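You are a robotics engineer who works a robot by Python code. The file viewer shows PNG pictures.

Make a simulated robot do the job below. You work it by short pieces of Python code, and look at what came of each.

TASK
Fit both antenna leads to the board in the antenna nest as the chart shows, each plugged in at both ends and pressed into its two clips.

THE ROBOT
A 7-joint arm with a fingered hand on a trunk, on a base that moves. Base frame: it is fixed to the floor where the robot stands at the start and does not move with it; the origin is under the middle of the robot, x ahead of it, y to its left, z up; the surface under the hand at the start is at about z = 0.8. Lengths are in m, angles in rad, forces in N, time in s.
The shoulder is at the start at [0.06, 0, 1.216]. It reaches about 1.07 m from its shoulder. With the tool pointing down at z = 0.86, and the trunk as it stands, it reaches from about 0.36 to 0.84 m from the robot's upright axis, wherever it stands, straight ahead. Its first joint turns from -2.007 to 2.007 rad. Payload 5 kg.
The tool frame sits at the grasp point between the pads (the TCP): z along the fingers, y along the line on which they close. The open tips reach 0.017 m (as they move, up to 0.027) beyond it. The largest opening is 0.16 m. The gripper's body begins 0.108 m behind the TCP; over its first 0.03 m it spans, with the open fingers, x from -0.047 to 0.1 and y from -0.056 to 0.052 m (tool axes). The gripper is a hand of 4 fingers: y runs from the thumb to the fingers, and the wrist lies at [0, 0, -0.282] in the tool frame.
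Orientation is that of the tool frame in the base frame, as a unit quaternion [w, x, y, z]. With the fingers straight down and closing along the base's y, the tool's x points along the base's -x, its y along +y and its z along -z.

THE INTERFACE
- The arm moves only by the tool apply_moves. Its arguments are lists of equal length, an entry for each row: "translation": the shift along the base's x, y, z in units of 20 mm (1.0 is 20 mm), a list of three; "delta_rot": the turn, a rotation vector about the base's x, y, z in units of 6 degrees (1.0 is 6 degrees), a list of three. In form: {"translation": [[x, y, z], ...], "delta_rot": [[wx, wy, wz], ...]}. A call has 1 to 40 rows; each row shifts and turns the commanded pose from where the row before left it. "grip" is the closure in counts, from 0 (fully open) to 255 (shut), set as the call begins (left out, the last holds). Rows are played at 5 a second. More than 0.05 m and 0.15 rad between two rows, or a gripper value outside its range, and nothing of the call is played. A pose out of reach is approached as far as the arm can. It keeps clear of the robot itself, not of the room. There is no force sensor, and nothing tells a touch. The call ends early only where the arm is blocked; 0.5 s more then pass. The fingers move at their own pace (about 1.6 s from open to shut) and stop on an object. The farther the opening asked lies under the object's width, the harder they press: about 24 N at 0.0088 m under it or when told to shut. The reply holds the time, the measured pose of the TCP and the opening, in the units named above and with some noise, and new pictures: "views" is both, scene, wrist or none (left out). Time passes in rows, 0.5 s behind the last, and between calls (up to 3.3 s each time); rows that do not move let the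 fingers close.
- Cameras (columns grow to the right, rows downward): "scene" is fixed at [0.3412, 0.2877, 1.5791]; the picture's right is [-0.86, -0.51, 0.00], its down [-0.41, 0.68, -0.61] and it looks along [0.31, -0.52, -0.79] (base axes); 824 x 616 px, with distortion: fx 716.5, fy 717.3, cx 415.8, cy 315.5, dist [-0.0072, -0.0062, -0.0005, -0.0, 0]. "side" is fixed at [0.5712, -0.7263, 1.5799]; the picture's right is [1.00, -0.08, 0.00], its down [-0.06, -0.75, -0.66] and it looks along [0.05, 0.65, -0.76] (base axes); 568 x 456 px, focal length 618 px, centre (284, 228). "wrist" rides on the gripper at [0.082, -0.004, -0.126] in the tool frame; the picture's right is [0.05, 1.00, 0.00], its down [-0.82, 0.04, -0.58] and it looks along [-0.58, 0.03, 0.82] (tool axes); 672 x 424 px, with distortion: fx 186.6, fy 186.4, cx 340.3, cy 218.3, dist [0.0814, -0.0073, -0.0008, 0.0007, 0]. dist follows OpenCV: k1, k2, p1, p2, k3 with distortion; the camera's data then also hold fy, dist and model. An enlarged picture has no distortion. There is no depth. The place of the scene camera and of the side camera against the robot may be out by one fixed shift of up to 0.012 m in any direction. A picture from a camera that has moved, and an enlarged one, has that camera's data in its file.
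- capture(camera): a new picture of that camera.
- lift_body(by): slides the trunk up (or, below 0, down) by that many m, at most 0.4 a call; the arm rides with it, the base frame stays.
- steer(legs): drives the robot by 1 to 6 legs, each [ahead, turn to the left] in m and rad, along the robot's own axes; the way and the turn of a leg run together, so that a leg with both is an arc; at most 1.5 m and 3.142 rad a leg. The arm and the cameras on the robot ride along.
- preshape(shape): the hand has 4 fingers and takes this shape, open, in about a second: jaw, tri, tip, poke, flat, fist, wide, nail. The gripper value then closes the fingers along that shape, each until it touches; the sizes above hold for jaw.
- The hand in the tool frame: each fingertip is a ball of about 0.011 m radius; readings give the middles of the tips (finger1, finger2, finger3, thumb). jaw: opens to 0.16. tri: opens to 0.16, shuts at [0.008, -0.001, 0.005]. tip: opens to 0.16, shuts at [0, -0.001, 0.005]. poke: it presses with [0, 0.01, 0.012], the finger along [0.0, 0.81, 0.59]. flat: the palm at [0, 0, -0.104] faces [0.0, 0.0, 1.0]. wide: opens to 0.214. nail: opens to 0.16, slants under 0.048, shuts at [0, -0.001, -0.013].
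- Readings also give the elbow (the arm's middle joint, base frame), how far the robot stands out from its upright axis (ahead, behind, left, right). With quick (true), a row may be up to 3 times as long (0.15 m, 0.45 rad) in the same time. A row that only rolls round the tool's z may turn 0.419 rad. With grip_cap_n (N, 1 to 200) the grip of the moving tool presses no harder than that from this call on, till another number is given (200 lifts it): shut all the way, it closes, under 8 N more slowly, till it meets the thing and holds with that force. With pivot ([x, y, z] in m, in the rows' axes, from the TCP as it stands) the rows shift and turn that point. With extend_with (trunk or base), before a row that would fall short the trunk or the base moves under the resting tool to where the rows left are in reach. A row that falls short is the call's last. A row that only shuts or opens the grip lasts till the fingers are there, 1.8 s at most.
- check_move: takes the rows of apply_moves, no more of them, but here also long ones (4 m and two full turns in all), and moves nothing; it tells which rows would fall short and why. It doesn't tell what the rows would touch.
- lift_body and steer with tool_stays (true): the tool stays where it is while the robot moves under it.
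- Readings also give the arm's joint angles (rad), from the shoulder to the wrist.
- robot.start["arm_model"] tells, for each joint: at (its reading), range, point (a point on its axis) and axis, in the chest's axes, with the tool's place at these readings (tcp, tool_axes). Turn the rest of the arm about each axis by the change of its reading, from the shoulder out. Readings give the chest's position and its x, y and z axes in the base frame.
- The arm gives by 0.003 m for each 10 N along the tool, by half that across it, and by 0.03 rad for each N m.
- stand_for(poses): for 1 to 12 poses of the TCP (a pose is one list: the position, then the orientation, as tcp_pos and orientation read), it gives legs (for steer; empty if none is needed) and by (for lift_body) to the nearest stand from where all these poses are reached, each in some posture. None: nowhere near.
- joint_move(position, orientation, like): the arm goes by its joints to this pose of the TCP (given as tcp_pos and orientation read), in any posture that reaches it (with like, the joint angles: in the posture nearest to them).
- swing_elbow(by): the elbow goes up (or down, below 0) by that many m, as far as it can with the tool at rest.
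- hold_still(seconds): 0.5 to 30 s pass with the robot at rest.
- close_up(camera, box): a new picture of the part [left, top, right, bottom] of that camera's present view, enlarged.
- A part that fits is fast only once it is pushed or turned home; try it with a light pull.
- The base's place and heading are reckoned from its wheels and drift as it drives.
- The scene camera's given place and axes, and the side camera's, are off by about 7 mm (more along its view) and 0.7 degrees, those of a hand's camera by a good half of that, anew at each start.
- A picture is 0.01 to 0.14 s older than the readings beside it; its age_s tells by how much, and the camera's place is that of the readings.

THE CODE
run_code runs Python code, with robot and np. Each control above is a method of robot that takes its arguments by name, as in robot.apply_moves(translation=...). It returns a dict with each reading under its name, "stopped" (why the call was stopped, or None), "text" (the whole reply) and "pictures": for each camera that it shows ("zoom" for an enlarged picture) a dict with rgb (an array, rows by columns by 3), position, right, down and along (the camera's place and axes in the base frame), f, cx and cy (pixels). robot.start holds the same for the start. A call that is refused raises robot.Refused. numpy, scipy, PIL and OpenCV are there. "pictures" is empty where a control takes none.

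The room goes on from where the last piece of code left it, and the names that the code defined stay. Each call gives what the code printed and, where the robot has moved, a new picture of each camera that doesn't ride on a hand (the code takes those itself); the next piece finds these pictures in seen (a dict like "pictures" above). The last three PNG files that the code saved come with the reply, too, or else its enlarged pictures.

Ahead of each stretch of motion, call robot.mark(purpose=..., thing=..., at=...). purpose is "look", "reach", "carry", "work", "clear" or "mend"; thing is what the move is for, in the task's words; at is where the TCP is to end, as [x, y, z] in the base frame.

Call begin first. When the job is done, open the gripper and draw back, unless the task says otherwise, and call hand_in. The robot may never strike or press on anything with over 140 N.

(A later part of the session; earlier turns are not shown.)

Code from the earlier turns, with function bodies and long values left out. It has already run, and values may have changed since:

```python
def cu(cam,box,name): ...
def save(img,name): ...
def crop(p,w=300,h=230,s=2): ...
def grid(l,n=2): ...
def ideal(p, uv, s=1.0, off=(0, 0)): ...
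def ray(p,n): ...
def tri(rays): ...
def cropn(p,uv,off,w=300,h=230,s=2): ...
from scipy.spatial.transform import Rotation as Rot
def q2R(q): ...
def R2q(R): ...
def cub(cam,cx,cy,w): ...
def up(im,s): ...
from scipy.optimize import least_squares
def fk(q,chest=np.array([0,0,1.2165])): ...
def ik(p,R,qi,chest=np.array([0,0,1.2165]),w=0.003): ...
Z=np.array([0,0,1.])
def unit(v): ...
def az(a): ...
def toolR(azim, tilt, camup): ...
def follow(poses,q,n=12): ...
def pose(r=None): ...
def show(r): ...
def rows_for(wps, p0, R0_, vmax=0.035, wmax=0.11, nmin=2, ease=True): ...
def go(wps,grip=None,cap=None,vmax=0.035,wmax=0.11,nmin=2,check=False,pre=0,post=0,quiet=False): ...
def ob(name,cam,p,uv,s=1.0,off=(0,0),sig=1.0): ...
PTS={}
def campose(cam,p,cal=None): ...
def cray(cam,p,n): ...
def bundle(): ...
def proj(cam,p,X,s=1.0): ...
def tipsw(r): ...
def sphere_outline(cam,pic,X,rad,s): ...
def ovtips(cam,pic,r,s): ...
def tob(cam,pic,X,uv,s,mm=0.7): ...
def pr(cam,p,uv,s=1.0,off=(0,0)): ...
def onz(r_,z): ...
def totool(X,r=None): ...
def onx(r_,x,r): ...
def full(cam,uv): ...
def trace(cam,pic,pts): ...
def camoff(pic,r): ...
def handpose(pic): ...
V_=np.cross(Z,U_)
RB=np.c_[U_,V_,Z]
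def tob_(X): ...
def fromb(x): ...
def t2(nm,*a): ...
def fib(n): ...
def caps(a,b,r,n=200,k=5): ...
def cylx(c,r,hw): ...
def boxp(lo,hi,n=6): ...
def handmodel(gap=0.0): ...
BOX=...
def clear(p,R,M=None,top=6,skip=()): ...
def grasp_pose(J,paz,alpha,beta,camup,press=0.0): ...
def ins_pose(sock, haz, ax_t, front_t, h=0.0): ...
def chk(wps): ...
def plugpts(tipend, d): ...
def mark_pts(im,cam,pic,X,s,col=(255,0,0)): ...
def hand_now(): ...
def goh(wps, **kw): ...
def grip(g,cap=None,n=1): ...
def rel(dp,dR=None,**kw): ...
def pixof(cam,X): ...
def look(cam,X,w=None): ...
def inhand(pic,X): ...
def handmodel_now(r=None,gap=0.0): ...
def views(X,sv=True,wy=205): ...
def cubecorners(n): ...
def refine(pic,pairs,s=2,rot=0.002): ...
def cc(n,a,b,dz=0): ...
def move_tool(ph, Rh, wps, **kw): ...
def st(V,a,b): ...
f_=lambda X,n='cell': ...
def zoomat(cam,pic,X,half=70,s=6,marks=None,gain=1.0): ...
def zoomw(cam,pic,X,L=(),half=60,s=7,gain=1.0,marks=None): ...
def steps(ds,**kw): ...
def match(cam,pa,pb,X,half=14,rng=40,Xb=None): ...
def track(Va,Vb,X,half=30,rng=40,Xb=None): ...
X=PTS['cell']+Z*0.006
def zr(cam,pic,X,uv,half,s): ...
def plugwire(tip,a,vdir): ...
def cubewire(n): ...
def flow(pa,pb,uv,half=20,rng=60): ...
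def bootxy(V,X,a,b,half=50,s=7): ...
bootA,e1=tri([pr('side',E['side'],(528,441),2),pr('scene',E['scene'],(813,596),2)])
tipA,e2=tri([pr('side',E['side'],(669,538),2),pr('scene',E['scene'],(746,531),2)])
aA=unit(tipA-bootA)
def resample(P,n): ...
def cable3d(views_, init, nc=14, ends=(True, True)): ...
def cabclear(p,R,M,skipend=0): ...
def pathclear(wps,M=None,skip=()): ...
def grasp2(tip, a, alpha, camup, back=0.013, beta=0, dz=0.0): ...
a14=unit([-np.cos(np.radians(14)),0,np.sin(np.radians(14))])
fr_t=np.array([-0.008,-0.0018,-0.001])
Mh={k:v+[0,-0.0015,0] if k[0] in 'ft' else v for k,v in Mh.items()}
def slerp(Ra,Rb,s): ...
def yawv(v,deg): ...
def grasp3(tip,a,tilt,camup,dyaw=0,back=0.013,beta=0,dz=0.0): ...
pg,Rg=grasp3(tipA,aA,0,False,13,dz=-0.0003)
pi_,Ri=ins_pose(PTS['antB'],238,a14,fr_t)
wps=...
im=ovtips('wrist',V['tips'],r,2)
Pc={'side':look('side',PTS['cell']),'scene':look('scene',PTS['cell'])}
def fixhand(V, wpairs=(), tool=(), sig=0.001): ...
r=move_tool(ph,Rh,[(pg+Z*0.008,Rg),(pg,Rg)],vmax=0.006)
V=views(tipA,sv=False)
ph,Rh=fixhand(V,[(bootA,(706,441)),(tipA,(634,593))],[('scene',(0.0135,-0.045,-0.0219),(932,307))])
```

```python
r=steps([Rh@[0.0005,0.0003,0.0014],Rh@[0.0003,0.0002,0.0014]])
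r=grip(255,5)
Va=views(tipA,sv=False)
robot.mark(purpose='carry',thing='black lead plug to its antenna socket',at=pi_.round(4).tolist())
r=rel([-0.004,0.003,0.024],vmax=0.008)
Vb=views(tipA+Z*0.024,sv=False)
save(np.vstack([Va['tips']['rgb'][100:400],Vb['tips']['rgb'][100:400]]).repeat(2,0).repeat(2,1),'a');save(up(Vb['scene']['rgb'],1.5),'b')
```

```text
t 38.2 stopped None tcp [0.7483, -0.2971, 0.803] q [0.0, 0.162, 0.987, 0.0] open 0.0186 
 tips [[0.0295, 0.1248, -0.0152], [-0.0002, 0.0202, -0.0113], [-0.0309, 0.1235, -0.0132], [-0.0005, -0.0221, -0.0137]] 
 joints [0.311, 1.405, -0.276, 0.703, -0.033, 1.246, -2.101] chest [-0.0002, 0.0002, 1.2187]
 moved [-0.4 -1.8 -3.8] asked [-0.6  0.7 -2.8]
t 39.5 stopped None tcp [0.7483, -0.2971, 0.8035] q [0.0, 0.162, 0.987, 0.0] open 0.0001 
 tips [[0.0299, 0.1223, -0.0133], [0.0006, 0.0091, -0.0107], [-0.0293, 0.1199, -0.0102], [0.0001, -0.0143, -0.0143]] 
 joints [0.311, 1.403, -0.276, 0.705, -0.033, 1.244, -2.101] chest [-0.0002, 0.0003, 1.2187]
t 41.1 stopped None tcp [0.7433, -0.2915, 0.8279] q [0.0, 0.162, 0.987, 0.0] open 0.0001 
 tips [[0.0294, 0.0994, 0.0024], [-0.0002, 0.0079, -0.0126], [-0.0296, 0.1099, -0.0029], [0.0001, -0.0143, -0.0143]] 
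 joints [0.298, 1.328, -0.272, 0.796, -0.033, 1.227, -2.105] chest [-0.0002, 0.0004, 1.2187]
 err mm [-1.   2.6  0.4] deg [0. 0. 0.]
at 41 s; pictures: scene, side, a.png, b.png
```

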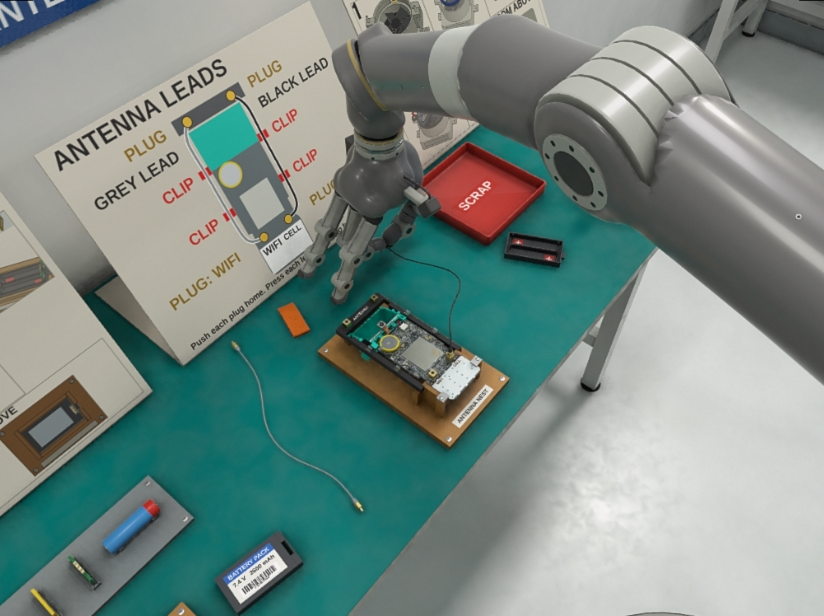

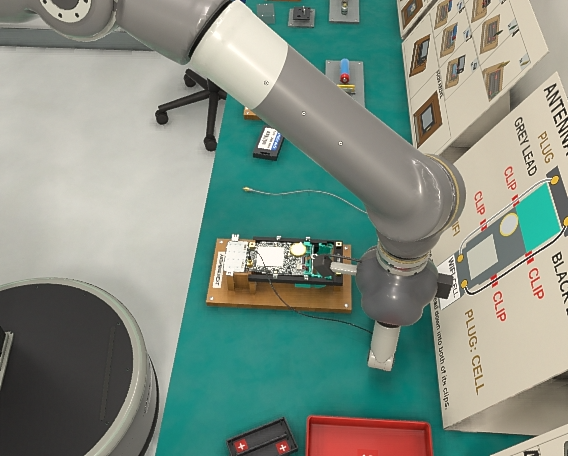

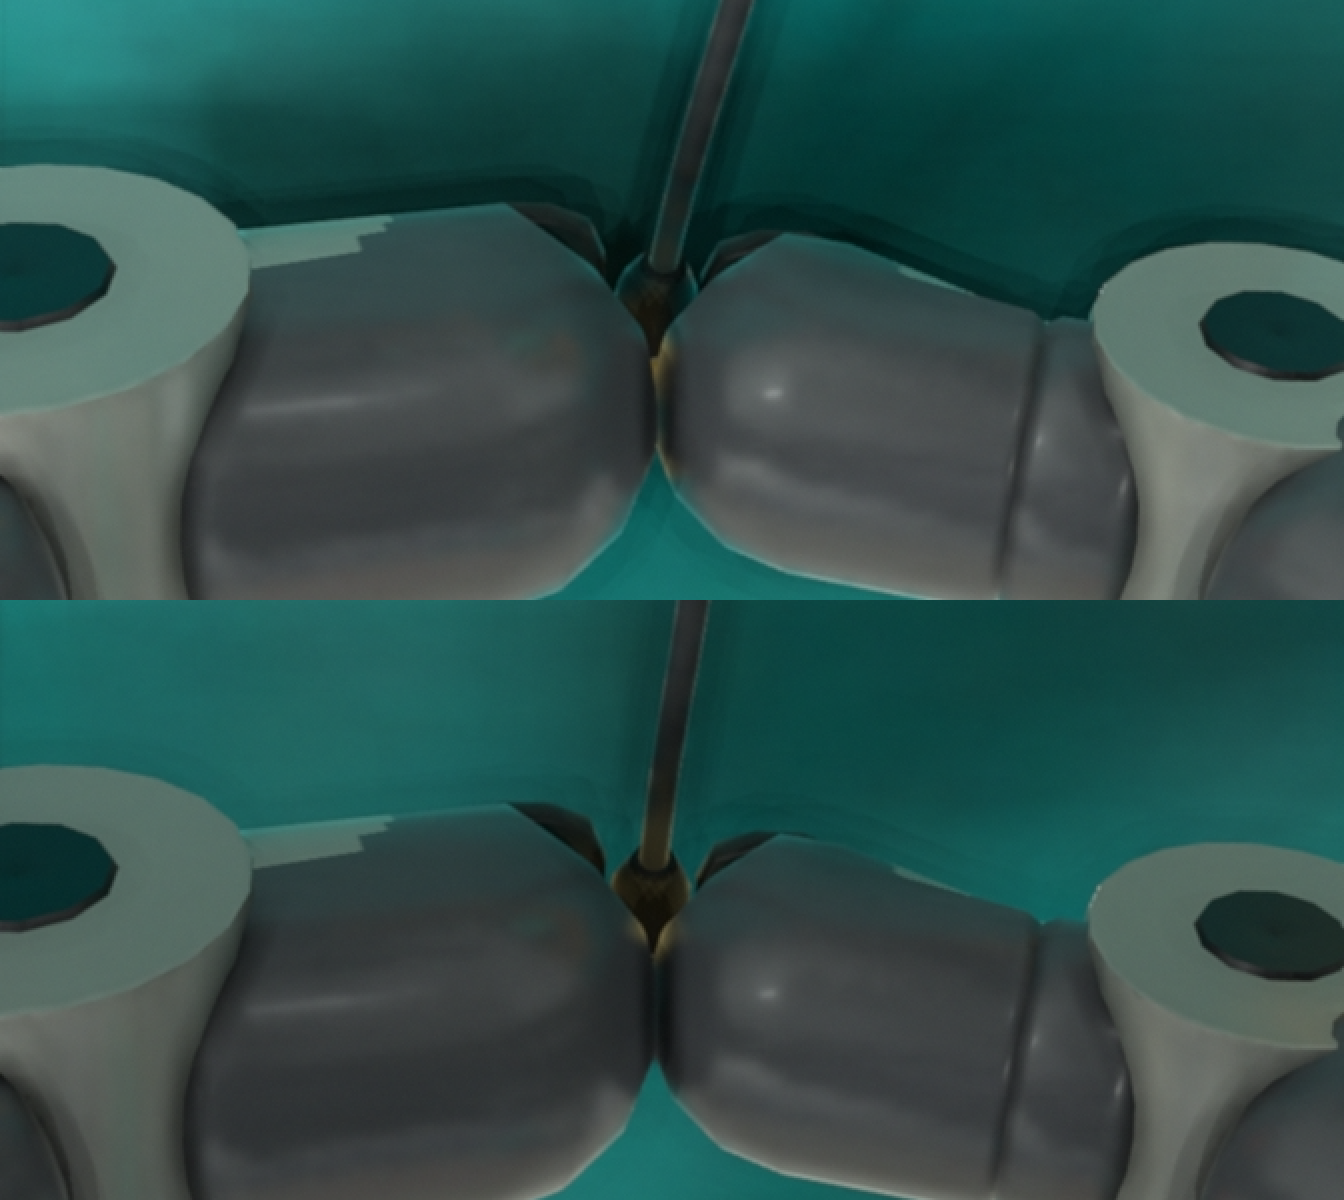

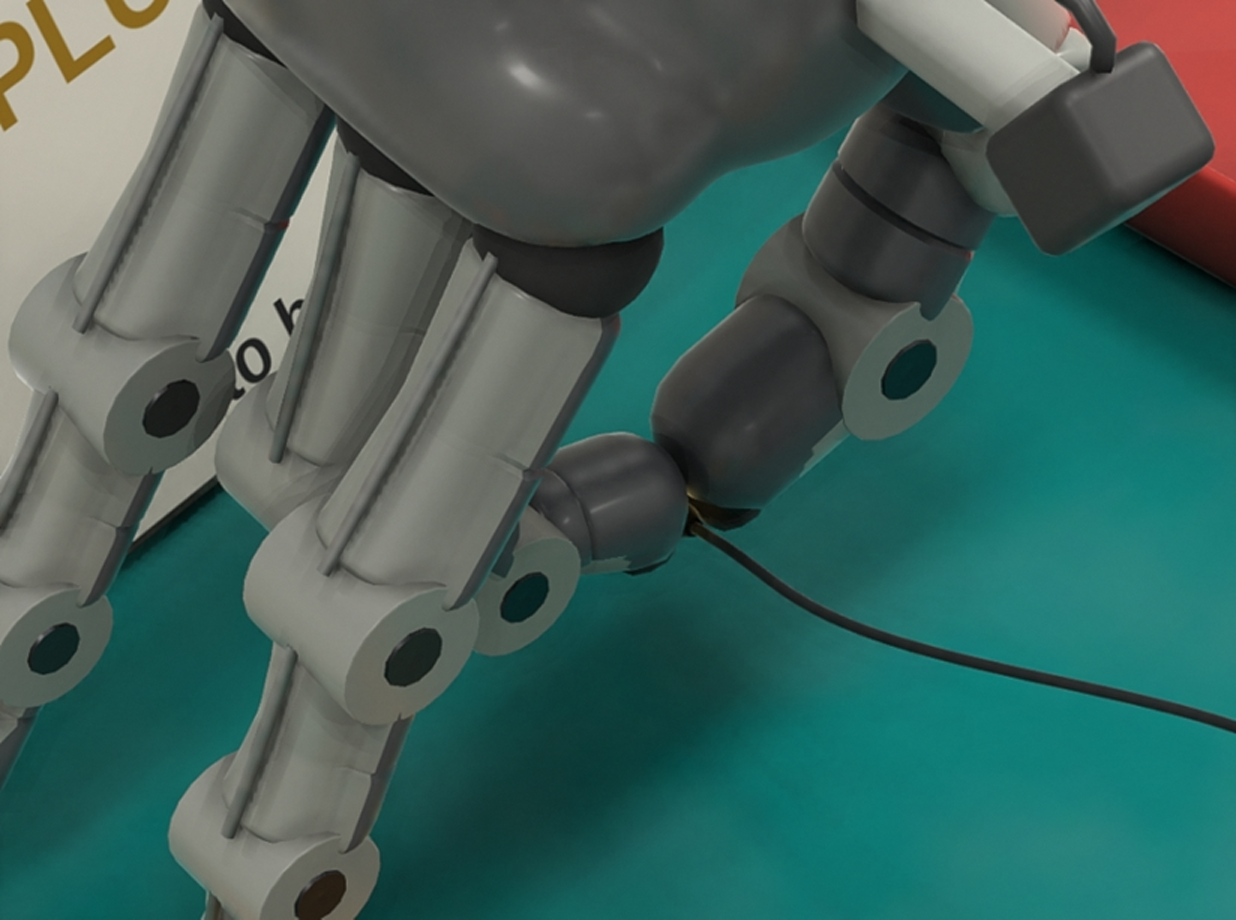

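```python
CABLES=[]
pi_,Ri=ins_pose(PTS['antB'],238,a14,fr_t)
wps=[(np.array([0.728,-0.265,0.875]),toolR(135,8,True)),(np.array([0.705,-0.23,0.90]),toolR(103,30,True)),(np.array([0.697,-0.205,0.905]),toolR(76,56,True)),(pi_+Z*0.03,Ri),(pi_+Z*0.014,Ri)]
pathclear(wps,handmodel_now());c=goh(wps,check=True,vmax=0.025,wmax=0.11)
if 'every row' in c['text']:
    r=goh(wps,vmax=0.025,wmax=0.11,grip=255,cap=10)
    V=views(PTS['antB']+Z*0.015)
```

```text
path [20.6, 29.3, 31.7, 32.4, 33.6, 35.1, 35.7, 36.4, 37.2, 38.4, 39.7, 41.4, 43.3, 45.5, 47.3, 48.3, 49.3, 50.5, 50.5, 49.0, 47.7, 46.7, 45.8, 42.7, 39.9, 37.2, 34.7, 31.9, 28.4, 14.4] (14.4, 'ttip', 'antB', array([ 0.695, -0.19 ,  0.877]))
cable [99.0, 99.0, 99.0, 99.0, 99.0, 99.0, 99.0, 99.0, 99.0, 99.0, 99.0, 99.0, 99.0, 99.0, 99.0, 99.0, 99.0, 99.0, 99.0, 99.0, 99.0, 99.0, 99.0, 99.0, 99.0, 99.0, 99.0, 99.0, 99.0, 99.0]
24 rows: every row is in reach
fingertips at the last pose, as now bent (base frame): [[0.784, -0.237, 0.905], [0.695, -0.206, 0.88], [0.782, -0.258, 0.848], [0.675, -0.196, 0.881]]
t 46.4 stopped None tcp [0.6939, -0.1907, 0.8775] q [-0.3, 0.69, 0.379, 0.538] open 0.0001 
 tips [[0.0297, 0.0946, 0.0051], [0.0002, 0.0077, -0.0108], [-0.0303, 0.1029, 0.0025], [-0.0002, -0.014, -0.0135]] 
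 joints [0.695, 1.405, -0.033, 1.126, 0.785, 1.78, -1.515] chest [-0.0006, -0.0008, 1.2197]
 err mm [-0.3  0.4 -0.6] deg [ 0.21  0.35 -0.18]
 hand [ 0.6962 -0.1922  0.8774] err mm [ 1.2 -2.1  0.5] deg [ 0.25  0.24 -0.26]
at 46 s; pictures: scene, side, a.png, b.png, c.png
```

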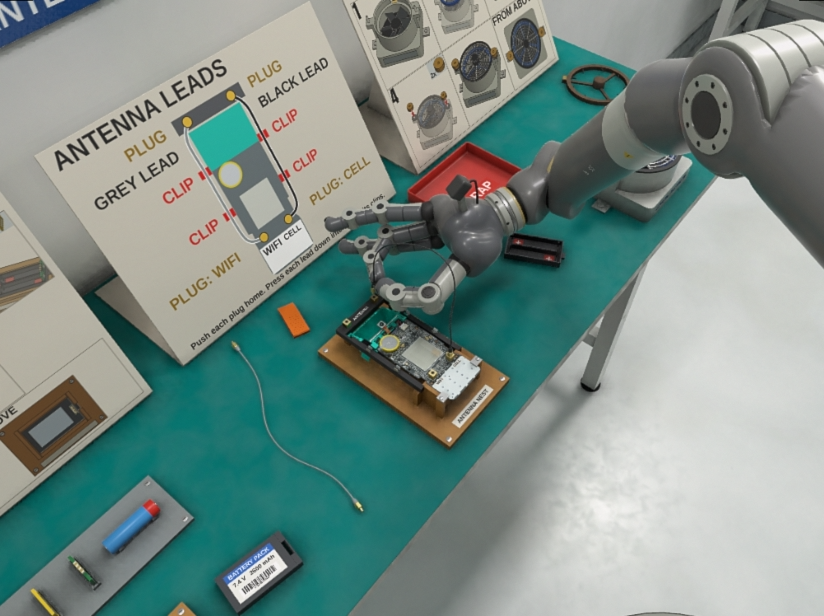

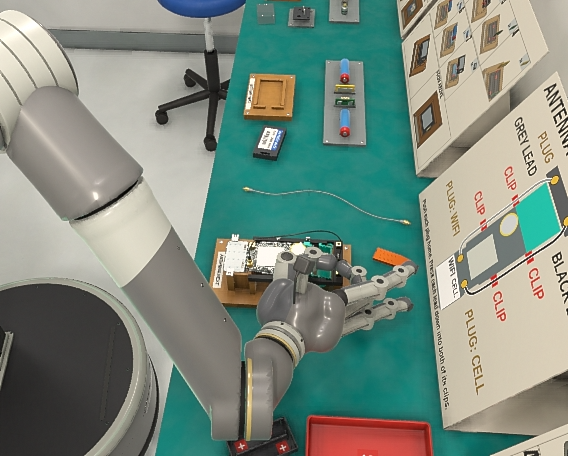

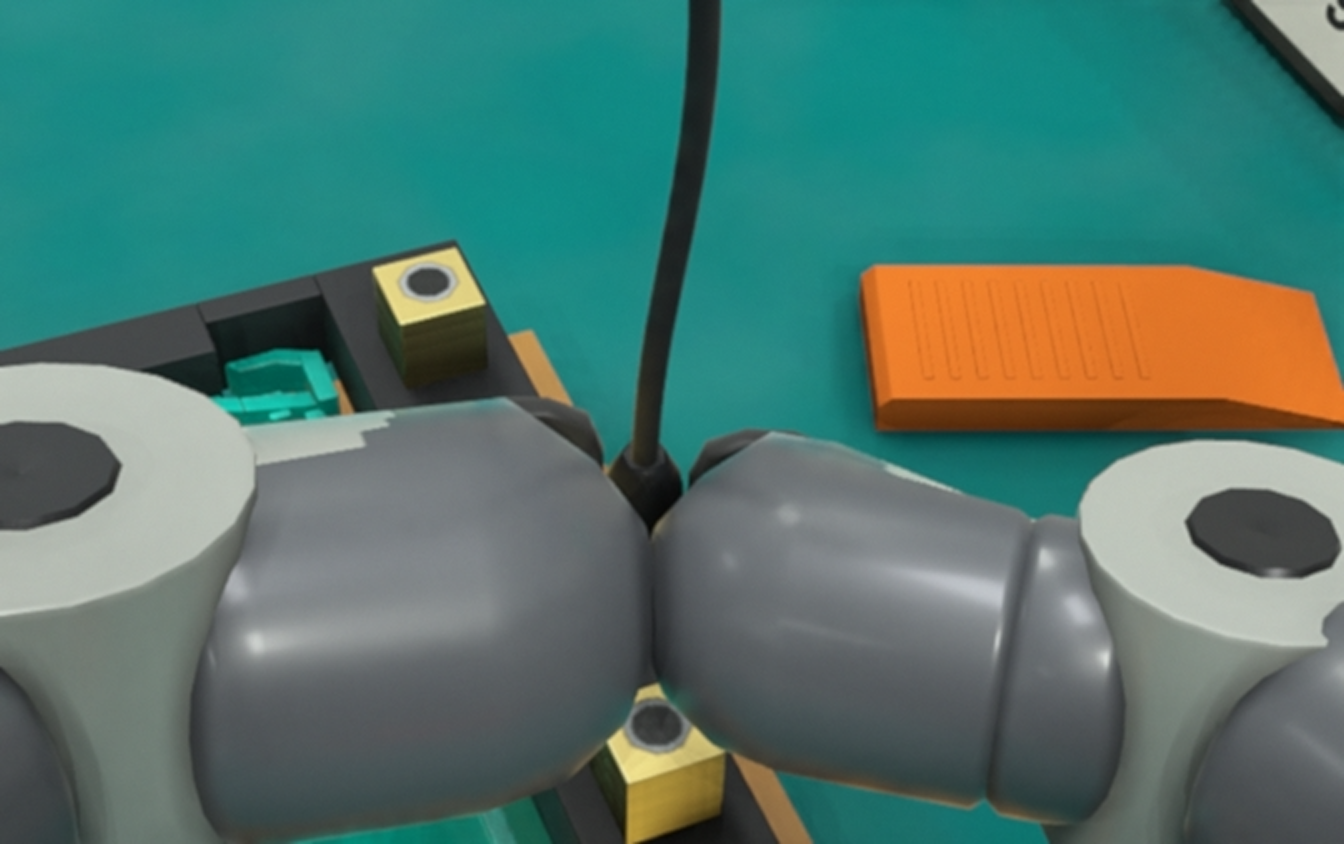

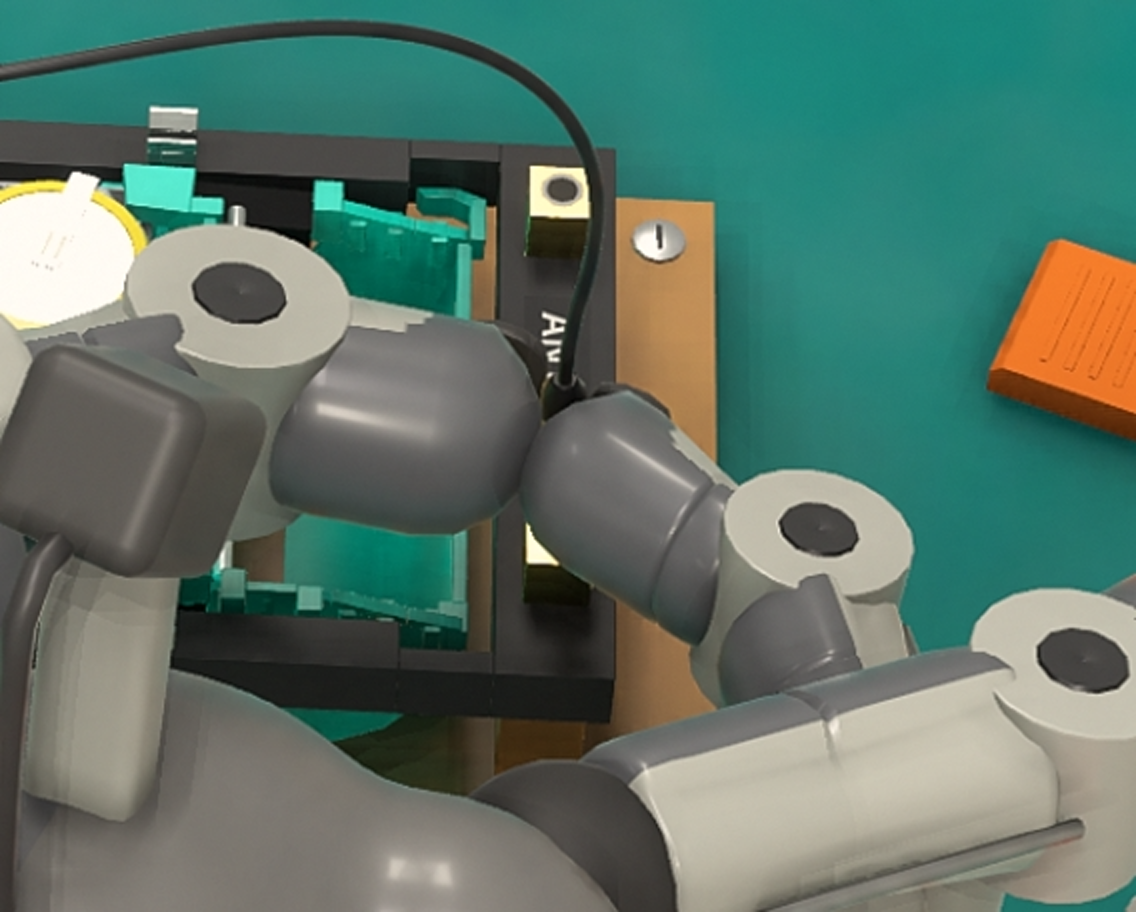

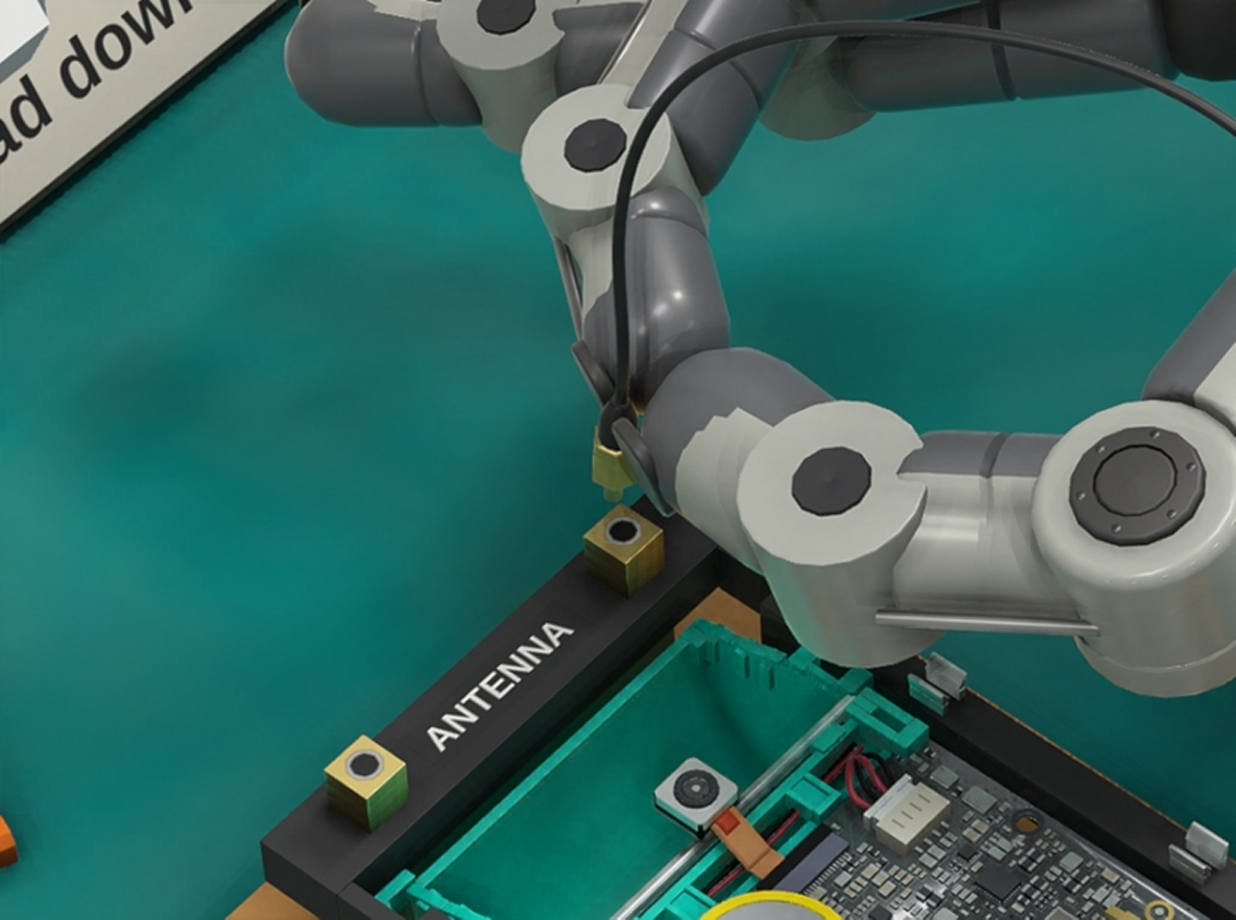

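```python
boot=st(V,(566,383),(620,407));print(f_(boot,'antB'))
ph,Rh=fixhand(V,[(PTS['antB'],(657,724)),(PTS['antG'],(429,282)),(boot,(645,458))]);print('boot in hand',(boot-ph)@Rh)
X=boot-Z*0.006
def trio(V,X,L=(),half=50,s=6,g=1.6):
    return np.hstack([zoomw('side',V['side'],X,L,half,s,g),zoomw('scene',V['scene'],X,L,half,s,g),zoomw('wrist',V.get('fix',V['tips']),X,L,half,s,g)])
o,d=pr('scene',V['scene'],(613,496),1.5)
b=(boot-o)@d;t=b+np.sqrt(0.0185**2-np.linalg.norm(boot-o-d*b)**2);a=unit(o+d*t-boot);tipw=boot+a*0.019
print('tip',f_(tipw,'antB'),'axis',a@RB,'in hand',a@Rh,(tipw-ph)@Rh)
save(np.vstack([trio(V,X),trio(V,X,plugwire(tipw,a,Rh[:,2])+cubewire('antB'))]),'a')
```

```text
[-1.25  0.63 27.57]
hand fix mm [-2.27  1.59  0.66] [ 0.1 -0.5 -0.8 -0.9  0.1  1.2]
boot in hand [ 0.0042 -0.0026 -0.003 ]
tip [-0.22  1.81  8.63] axis [ 0.0539  0.0621 -0.9966] in hand [-0.9483  0.0293  0.316 ] [-0.0138 -0.002   0.003 ]
at 46 s; pictures: a.png
```

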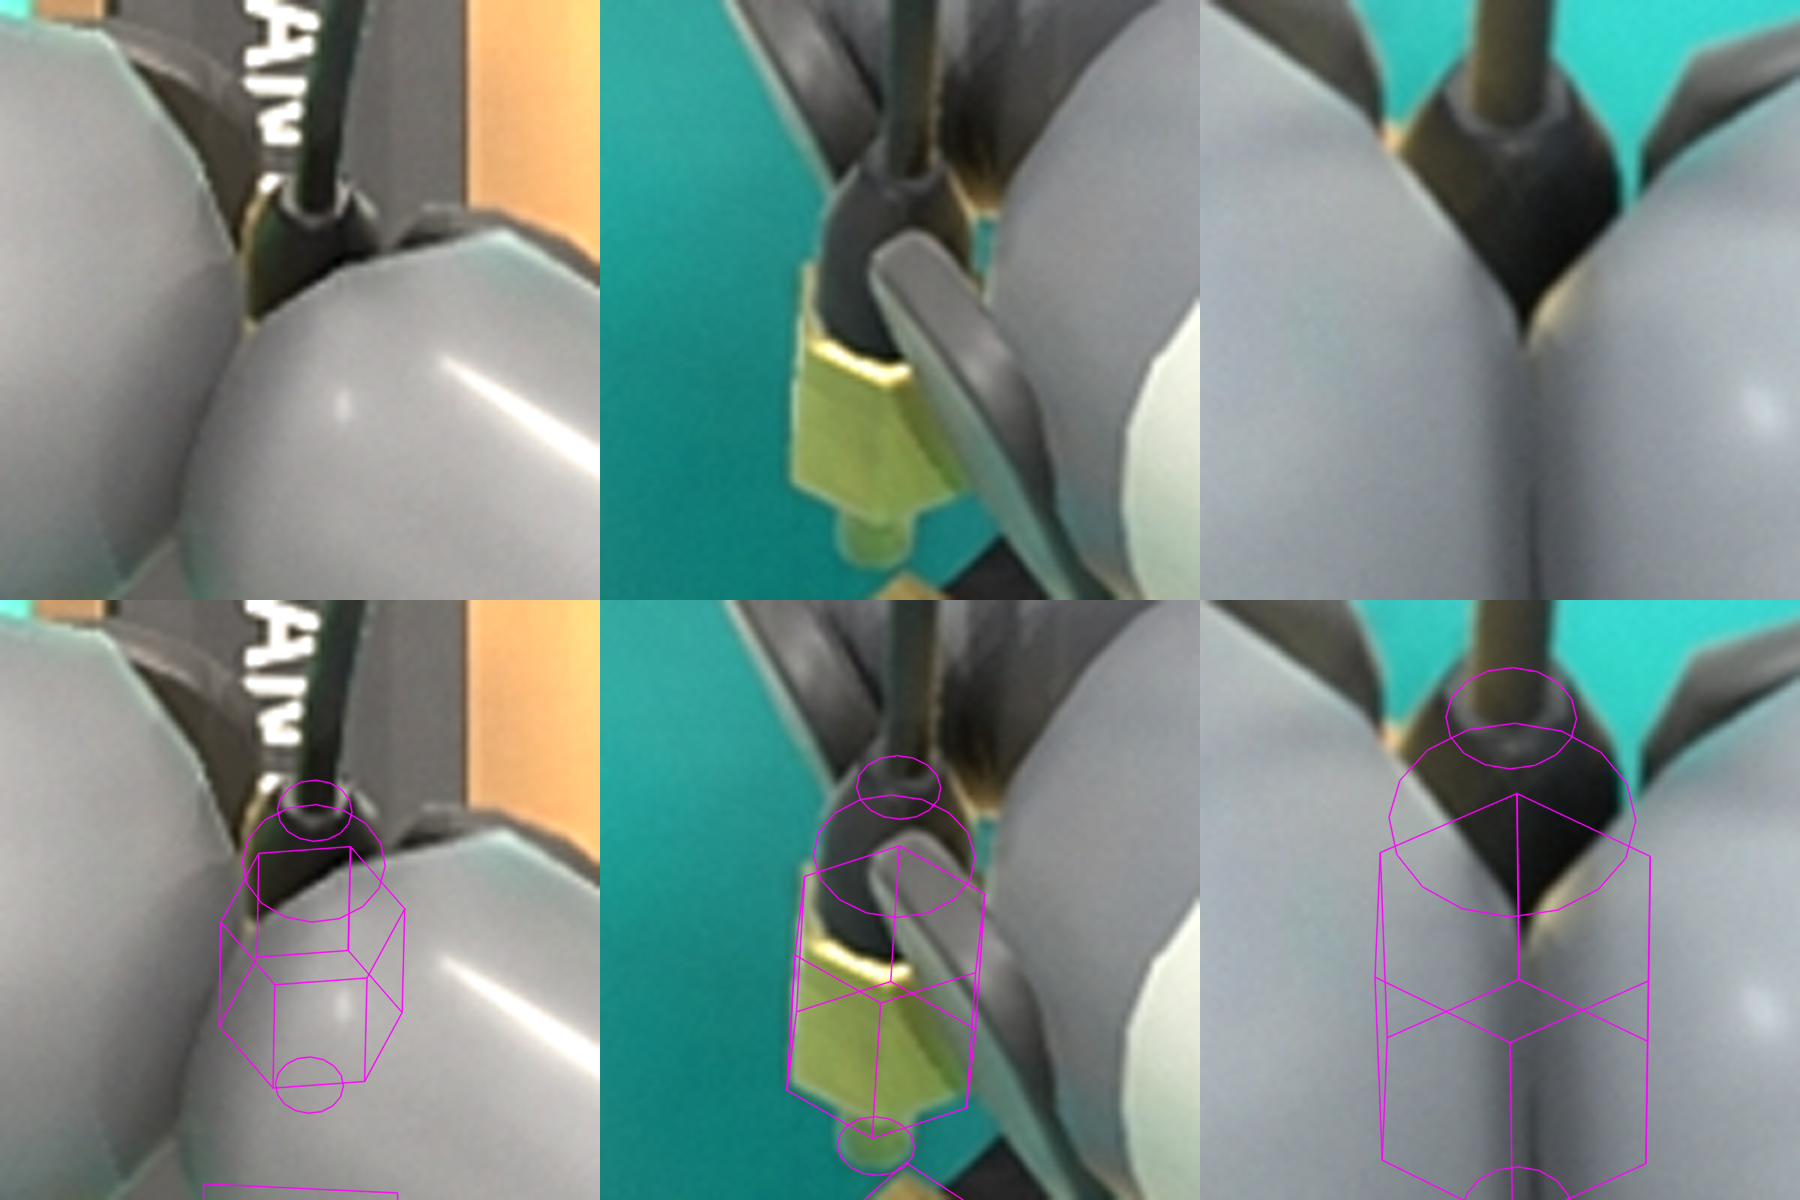

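```python
def fitplug(V,X,Rh,bootpx,tippx=None,cam='scene',half=50,s=6,a0=None,Lr=0.0183):
    rays=[zr(c,V.get('fix',V['tips']) if c=='wrist' else V[c],X,uv,half,s) for c,uv in bootpx.items()]
    b,e=tri(rays);print('boot miss mm',(np.array(e)*1000).round(2))
    o,d=zr(cam,V[cam],X,tippx,half,s)
    def f(x):
        a=unit([x[0],x[1],-1]);v=b+a*(Lr+x[2])-o
        return np.r_[np.cross(v,d)/0.00015,a@Rh[:,1]/0.025,x[2]/0.0003]
    s_=least_squares(f,np.zeros(3),x_scale=[.01,.01,.0003]);a=unit([s_.x[0],s_.x[1],-1]);print('res',s_.fun.round(1))
    return b,a,b+a*(Lr+s_.x[2]+0.0005)
boot,a,tipw=fitplug(V,X,Rh,{'side':(316,198),'scene':(307,163)},(274,535))
print('boot',f_(boot,'antB'),'tip',f_(tipw,'antB'),'axis',a@RB,'in hand',a@Rh,(tipw-ph)@Rh)
def upright(a,Rh,frac=1.0):
    rv=np.cross(a,-Z);rv=unit(rv)*np.arcsin(np.linalg.norm(rv))*frac;return Rot.from_rotvec(rv).as_matrix()@Rh
tip_t=(tipw-ph)@Rh;ax_t=a@Rh;Ri=upright(a,Rh);ptar=PTS['antB']+Z*0.002-Ri@tip_t
print(clear(ptar-Z*0.007,Ri,Mh,top=6))
Vp=V;cp=np.array([st(V,(239,292),(831,481)),st(V,(819,529),(595,145))]);tipp=tipw;bootp=boot;Rp=Rh
r=move_tool(ph,Rh,[(ptar+Z*0.002,Ri),(ptar,Ri)],vmax=0.003,wmax=0.03)
V=views(PTS['antB']+Z*0.015,sv=False)
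def rigid(Vp,V,cp,pts,guess):
    cn=np.array([track(Vp,V,x,Xb=x+guess) for x in cp]);dR=handpose(V['tips'])[1]@handpose(Vp['tips'])[1].T
    return cn,dR,[cn.mean(0)+dR@(x-cp.mean(0)) for x in pts]
cn,dR,(tipw,boot)=rigid(Vp,V,cp,[tipp,bootp],-Z*0.006)
print('tip',f_(tipw,'antB'),'boot',f_(boot,'antB'))
V['fix']=dict(V['tips']);V['fix']['position']=cn.mean(0)+dR@(Vp['fix']['position']-cp.mean(0))
X=boot-Z*0.009;save(np.vstack([trio(V,X),trio(V,X,plugwire(tipw,unit(tipw-boot),dR@Rp[:,2])+cubewire('antB'))]),'a')
```

```text
boot miss mm [0.08 0.08]
res [ 0.   0.  -0.  -0.1  0.1]
boot [-1.33  0.32 28.63] tip [-0.63  2.28  9.93] axis [ 0.0371  0.1039 -0.9939] in hand [-0.9383 -0.0033  0.3457] [-0.0125 -0.0026  0.003 ]
[(3.0, 'tnail', 'antB'), (3.3, 'fnail', 'antB'), (3.6, 'tdip', 'teal'), (4.8, 'ttip', 'antB'), (5.0, 'ftip', 'antB'), (17.6, 'fdip', 'bar')]
t 48.1 stopped None tcp [0.6949, -0.1931, 0.8683] q [-0.276, 0.718, 0.399, 0.499] open 0.0001 
 tips [[0.0297, 0.0946, 0.0051], [0.0002, 0.0077, -0.0108], [-0.0303, 0.1029, 0.0025], [-0.0002, -0.014, -0.0135]] 
 joints [0.653, 1.356, -0.079, 1.166, 0.81, 1.688, -1.47] chest [-0.0003, -0.0008, 1.2197]
 err mm [ 0.  -1.3 -1.2] deg [-0.17  0.16  0.22]
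  weak track [0.0071 0.0071] [0.47, 0.97]
  weak track [0.0008 0.0008] [0.8, 0.67]
tip [-1.88 -1.56 -1.53] boot [-1.83 -1.58 17.29]
at 48 s; pictures: scene, side, a.png
```

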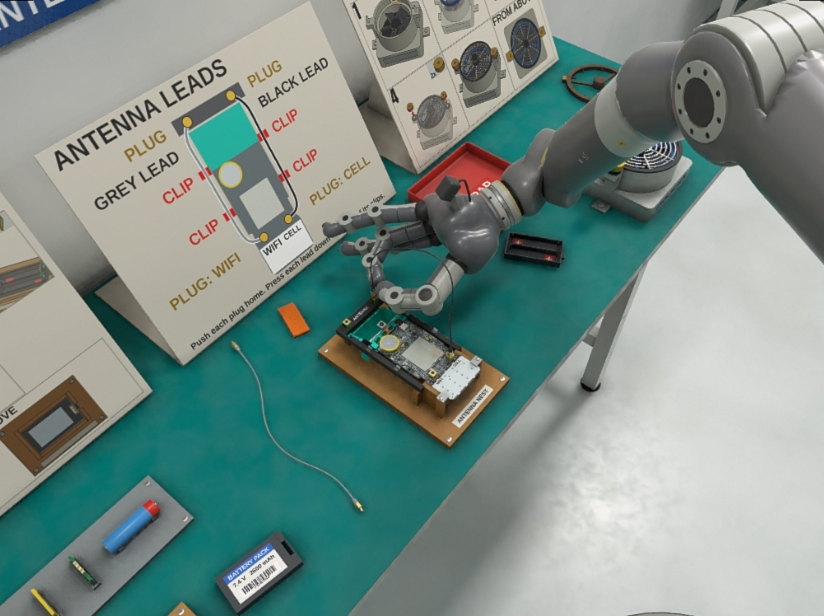

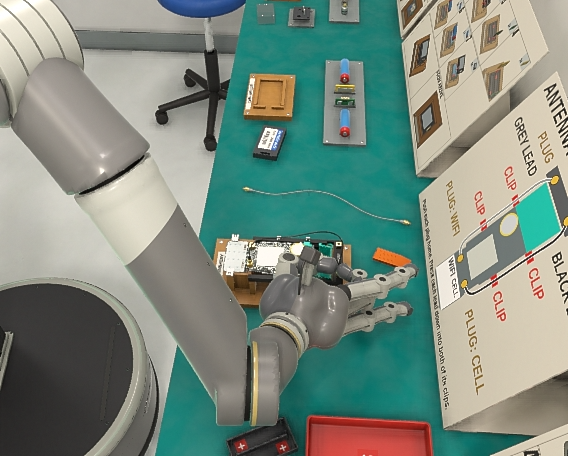

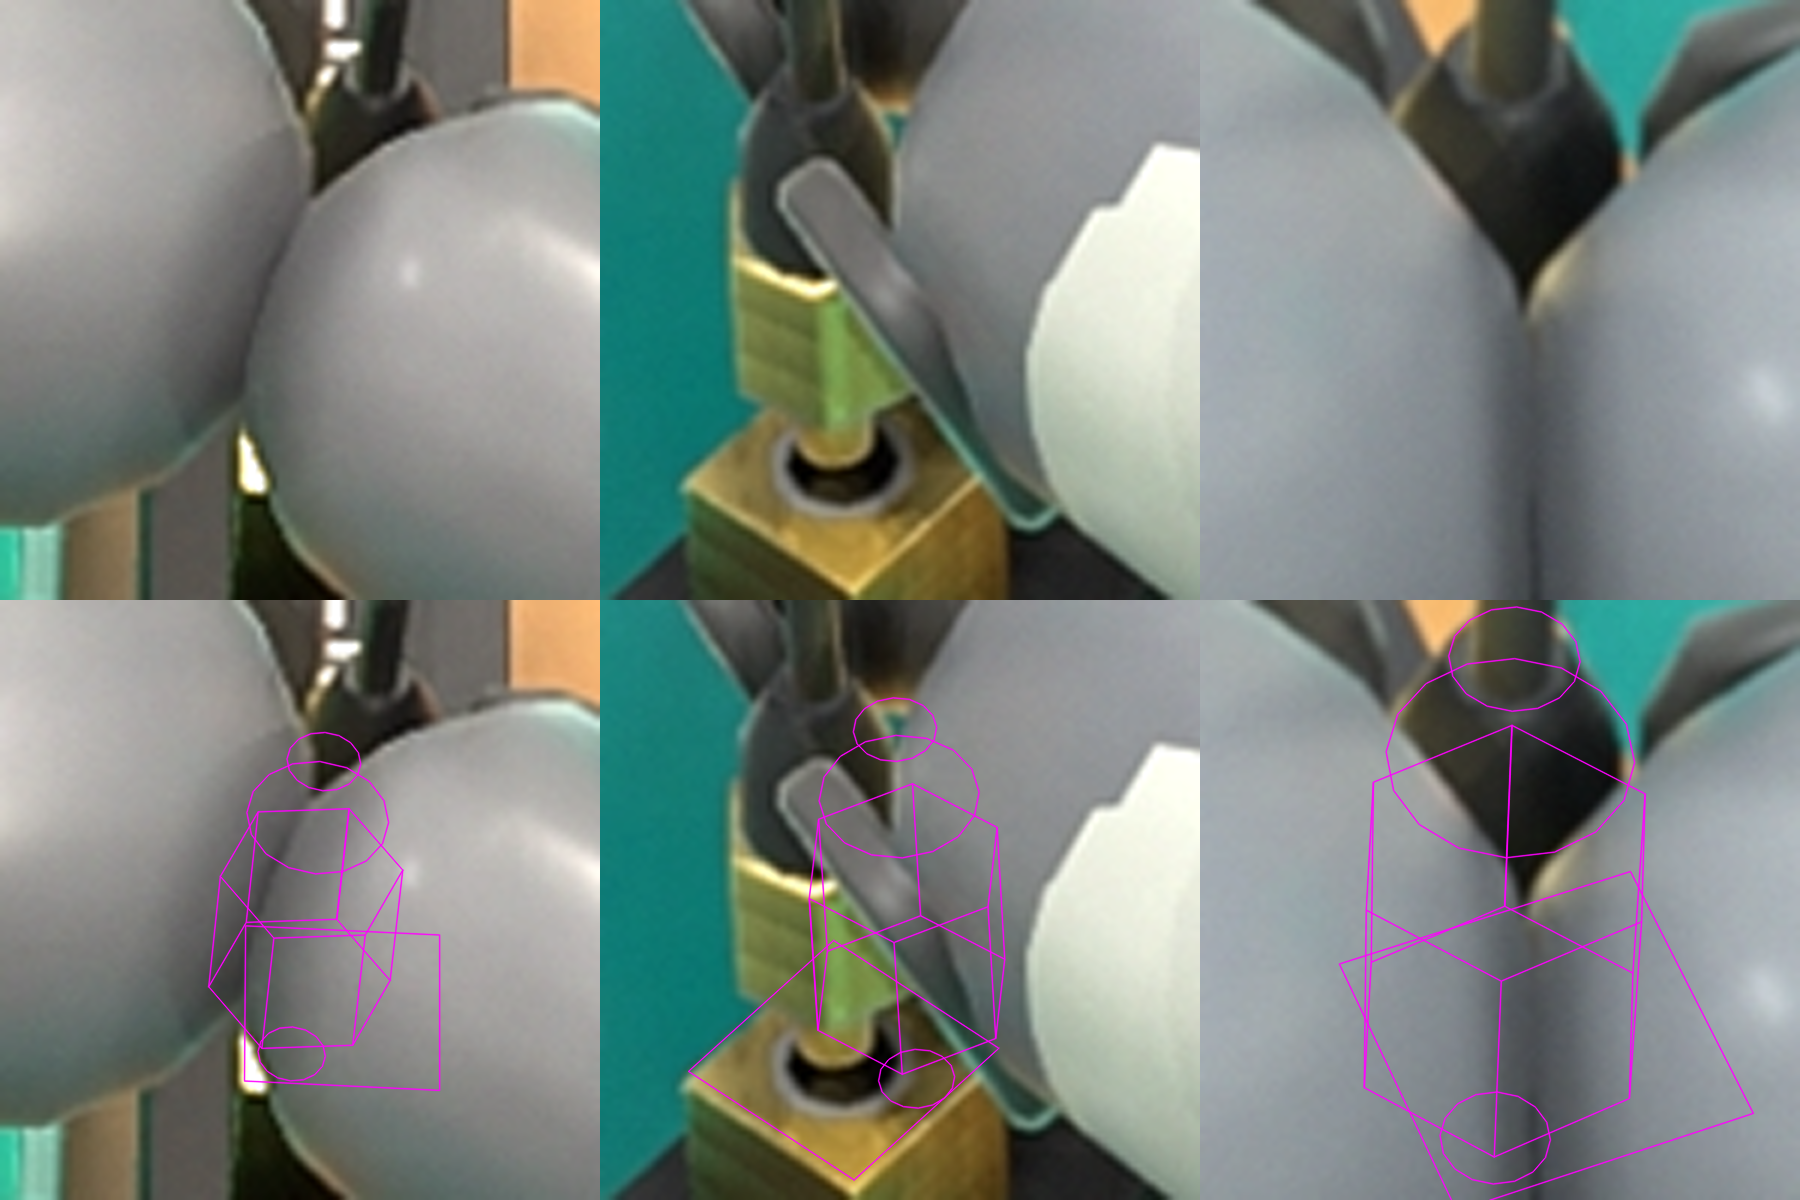

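```python
Rh=dR@Rp
boot,a,tipw=fitplug(V,X,Rh,{'side':(380,82),'scene':(219,85)},(235,436))
print('boot',f_(boot,'antB'),'tip',f_(tipw,'antB'),'axis',a@RB,'in hand',a@Rh)
print('hole by scene',f_(onz(zr('scene',V['scene'],X,(243,470),50,6),PTS['antB'][2]),'antB'))
```

```text
boot miss mm [0.14 0.14]
res [ 0.1  0.1 -0.  -0.4  0.2]
boot [ 0.01  0.21 20.12] tip [-0.08  0.44  1.26] axis [-0.0051  0.012  -0.9999] in hand [-0.935  -0.0097  0.3546]
hole by scene [-0.3   0.36  0.  ]
at 48 s; pictures: none, as the robot has not moved
```

```python
robot.mark(purpose='work',thing='push the black lead plug into its antenna socket',at=(pose()[0]-Z*0.007).round(4).tolist())
r=steps([-Z*0.0015-0.0002*V_,-Z*0.0015,-Z*0.0015,-Z*0.0015,-Z*0.0015,-Z*0.001],grip=255,grip_cap_n=15)
Vp=V;V=views(PTS['antB']+Z*0.015,sv=False)
b2=track(Vp,V,boot,8,25,Xb=boot-Z*0.006);print('boot',f_(b2,'antB'))
X=PTS['antB']+Z*0.006;save(trio(V,X),'a')
```

```text
t 49.5 stopped None tcp [0.6947, -0.1926, 0.8628] q [-0.277, 0.716, 0.398, 0.502] open 0.0001 
 tips [[0.0297, 0.0946, 0.0051], [0.0002, 0.0077, -0.0108], [-0.0303, 0.1029, 0.0025], [-0.0002, -0.014, -0.0135]] 
 joints [0.656, 1.375, -0.077, 1.148, 0.81, 1.688, -1.471] chest [-0.0008, -0.0006, 1.2198]
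 moved [-0.2  0.5 -5.5] asked [-0.  -0.2 -8.5]
boot [ 0.02 -0.23 13.94]
at 50 s; pictures: scene, side, a.png
```

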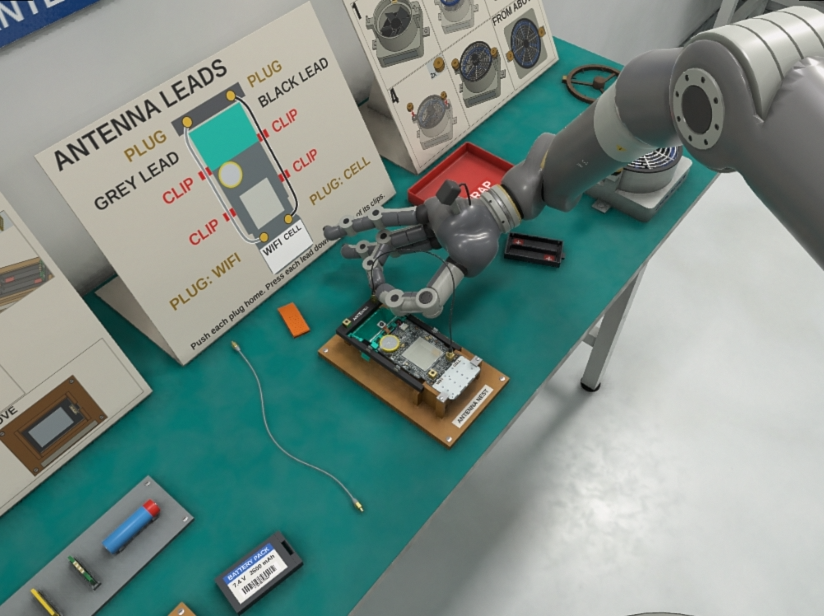

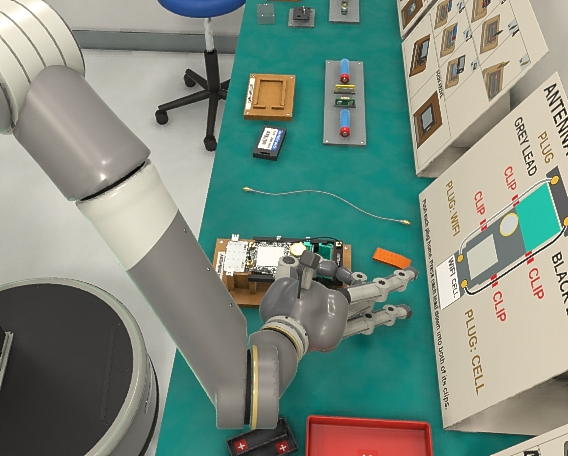

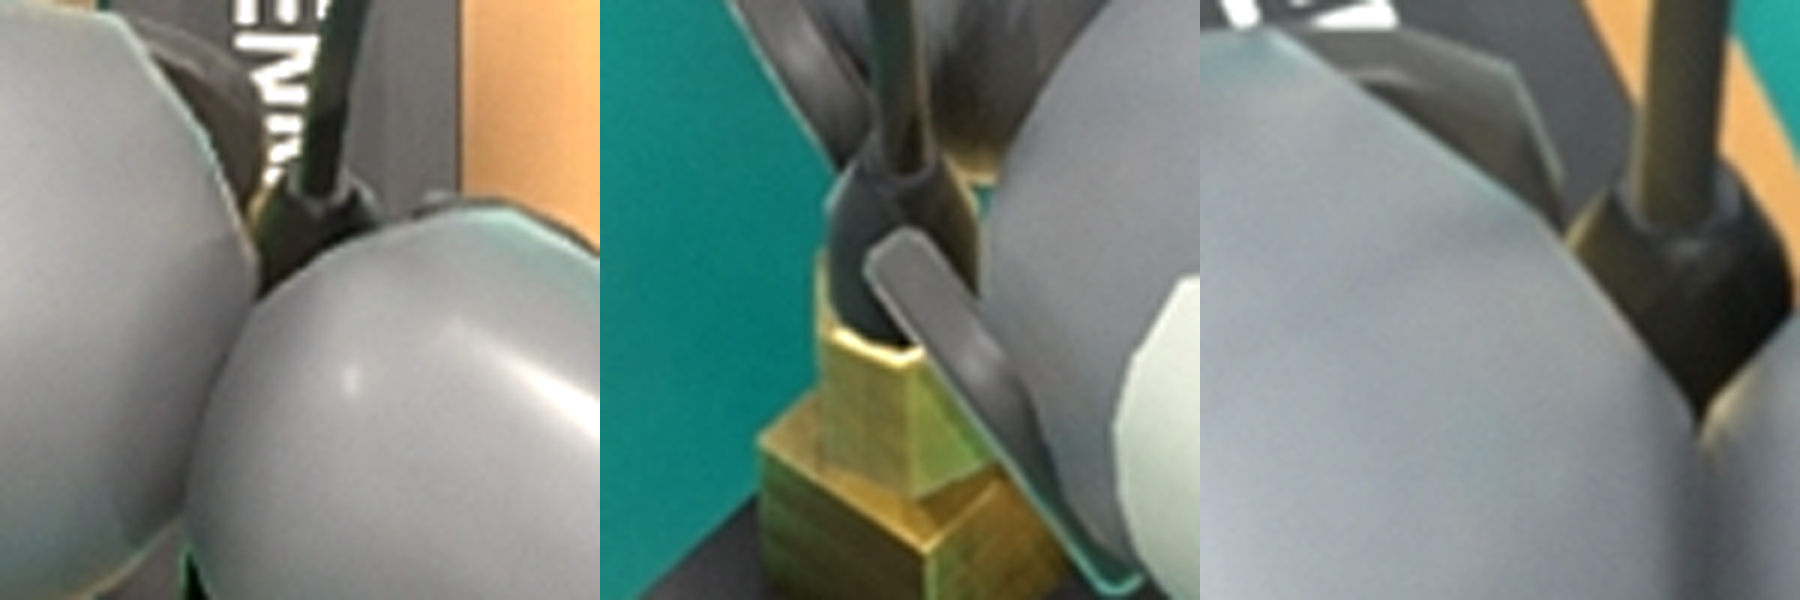

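```python
print('CELL boot',f_(bootxy(Pc,PTS['cell']+Z*0.006,(350,212),(368,200))))
def finish(n,V,b):
    r=steps([-Z*0.0008,-Z*0.0007])
    V2=views(PTS[n]+Z*0.015,sv=False);b2=track(V,V2,b,8,20);print('boot',f_(b2,n))
    X=PTS[n]+Z*0.006
    if (b2-b)[2]>-0.0003:
        robot.mark(purpose='work',thing='light pull on the plug',at=(pose()[0]+Z*0.003).round(4).tolist())
        r=steps([Z*0.002,Z*0.0015,Z*0.001,Z*0.001,Z*0.0005],grip=255,grip_cap_n=2)
        V3=views(PTS[n]+Z*0.015,sv=False);save(np.vstack([trio(V2,X),trio(V3,X)]),'a');return V3,b2
    save(trio(V2,X),'a');return V2,b2
V,b2=finish('antB',V,b2)
```

```text
CELL boot [-0.01  0.02 13.64]
t 50.0 stopped None tcp [0.6947, -0.1926, 0.8627] q [-0.276, 0.717, 0.397, 0.502] open 0.0001 
 tips [[0.0297, 0.0946, 0.0051], [0.0002, 0.0077, -0.0108], [-0.0303, 0.1029, 0.0025], [-0.0002, -0.014, -0.0135]] 
 joints [0.656, 1.377, -0.075, 1.148, 0.81, 1.688, -1.471] chest [-0.0011, -0.0005, 1.2198]
 moved [ 0.   0.  -0.1] asked [ 0.   0.  -1.5]
boot [ 0.03 -0.24 13.94]
t 51.5 stopped None tcp [0.6949, -0.193, 0.8653] q [-0.277, 0.717, 0.398, 0.501] open 0.0001 
 tips [[0.03, 0.1119, -0.0056], [-0.0006, 0.0069, -0.0123], [-0.0296, 0.1142, -0.0055], [-0.0002, -0.014, -0.0135]] 
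 joints [0.656, 1.365, -0.075, 1.159, 0.808, 1.684, -1.47] chest [-0.0004, -0.0007, 1.2197]
 moved [ 0.2 -0.4  2.6] asked [0. 0. 6.]
at 51 s; pictures: scene, side, a.png
```

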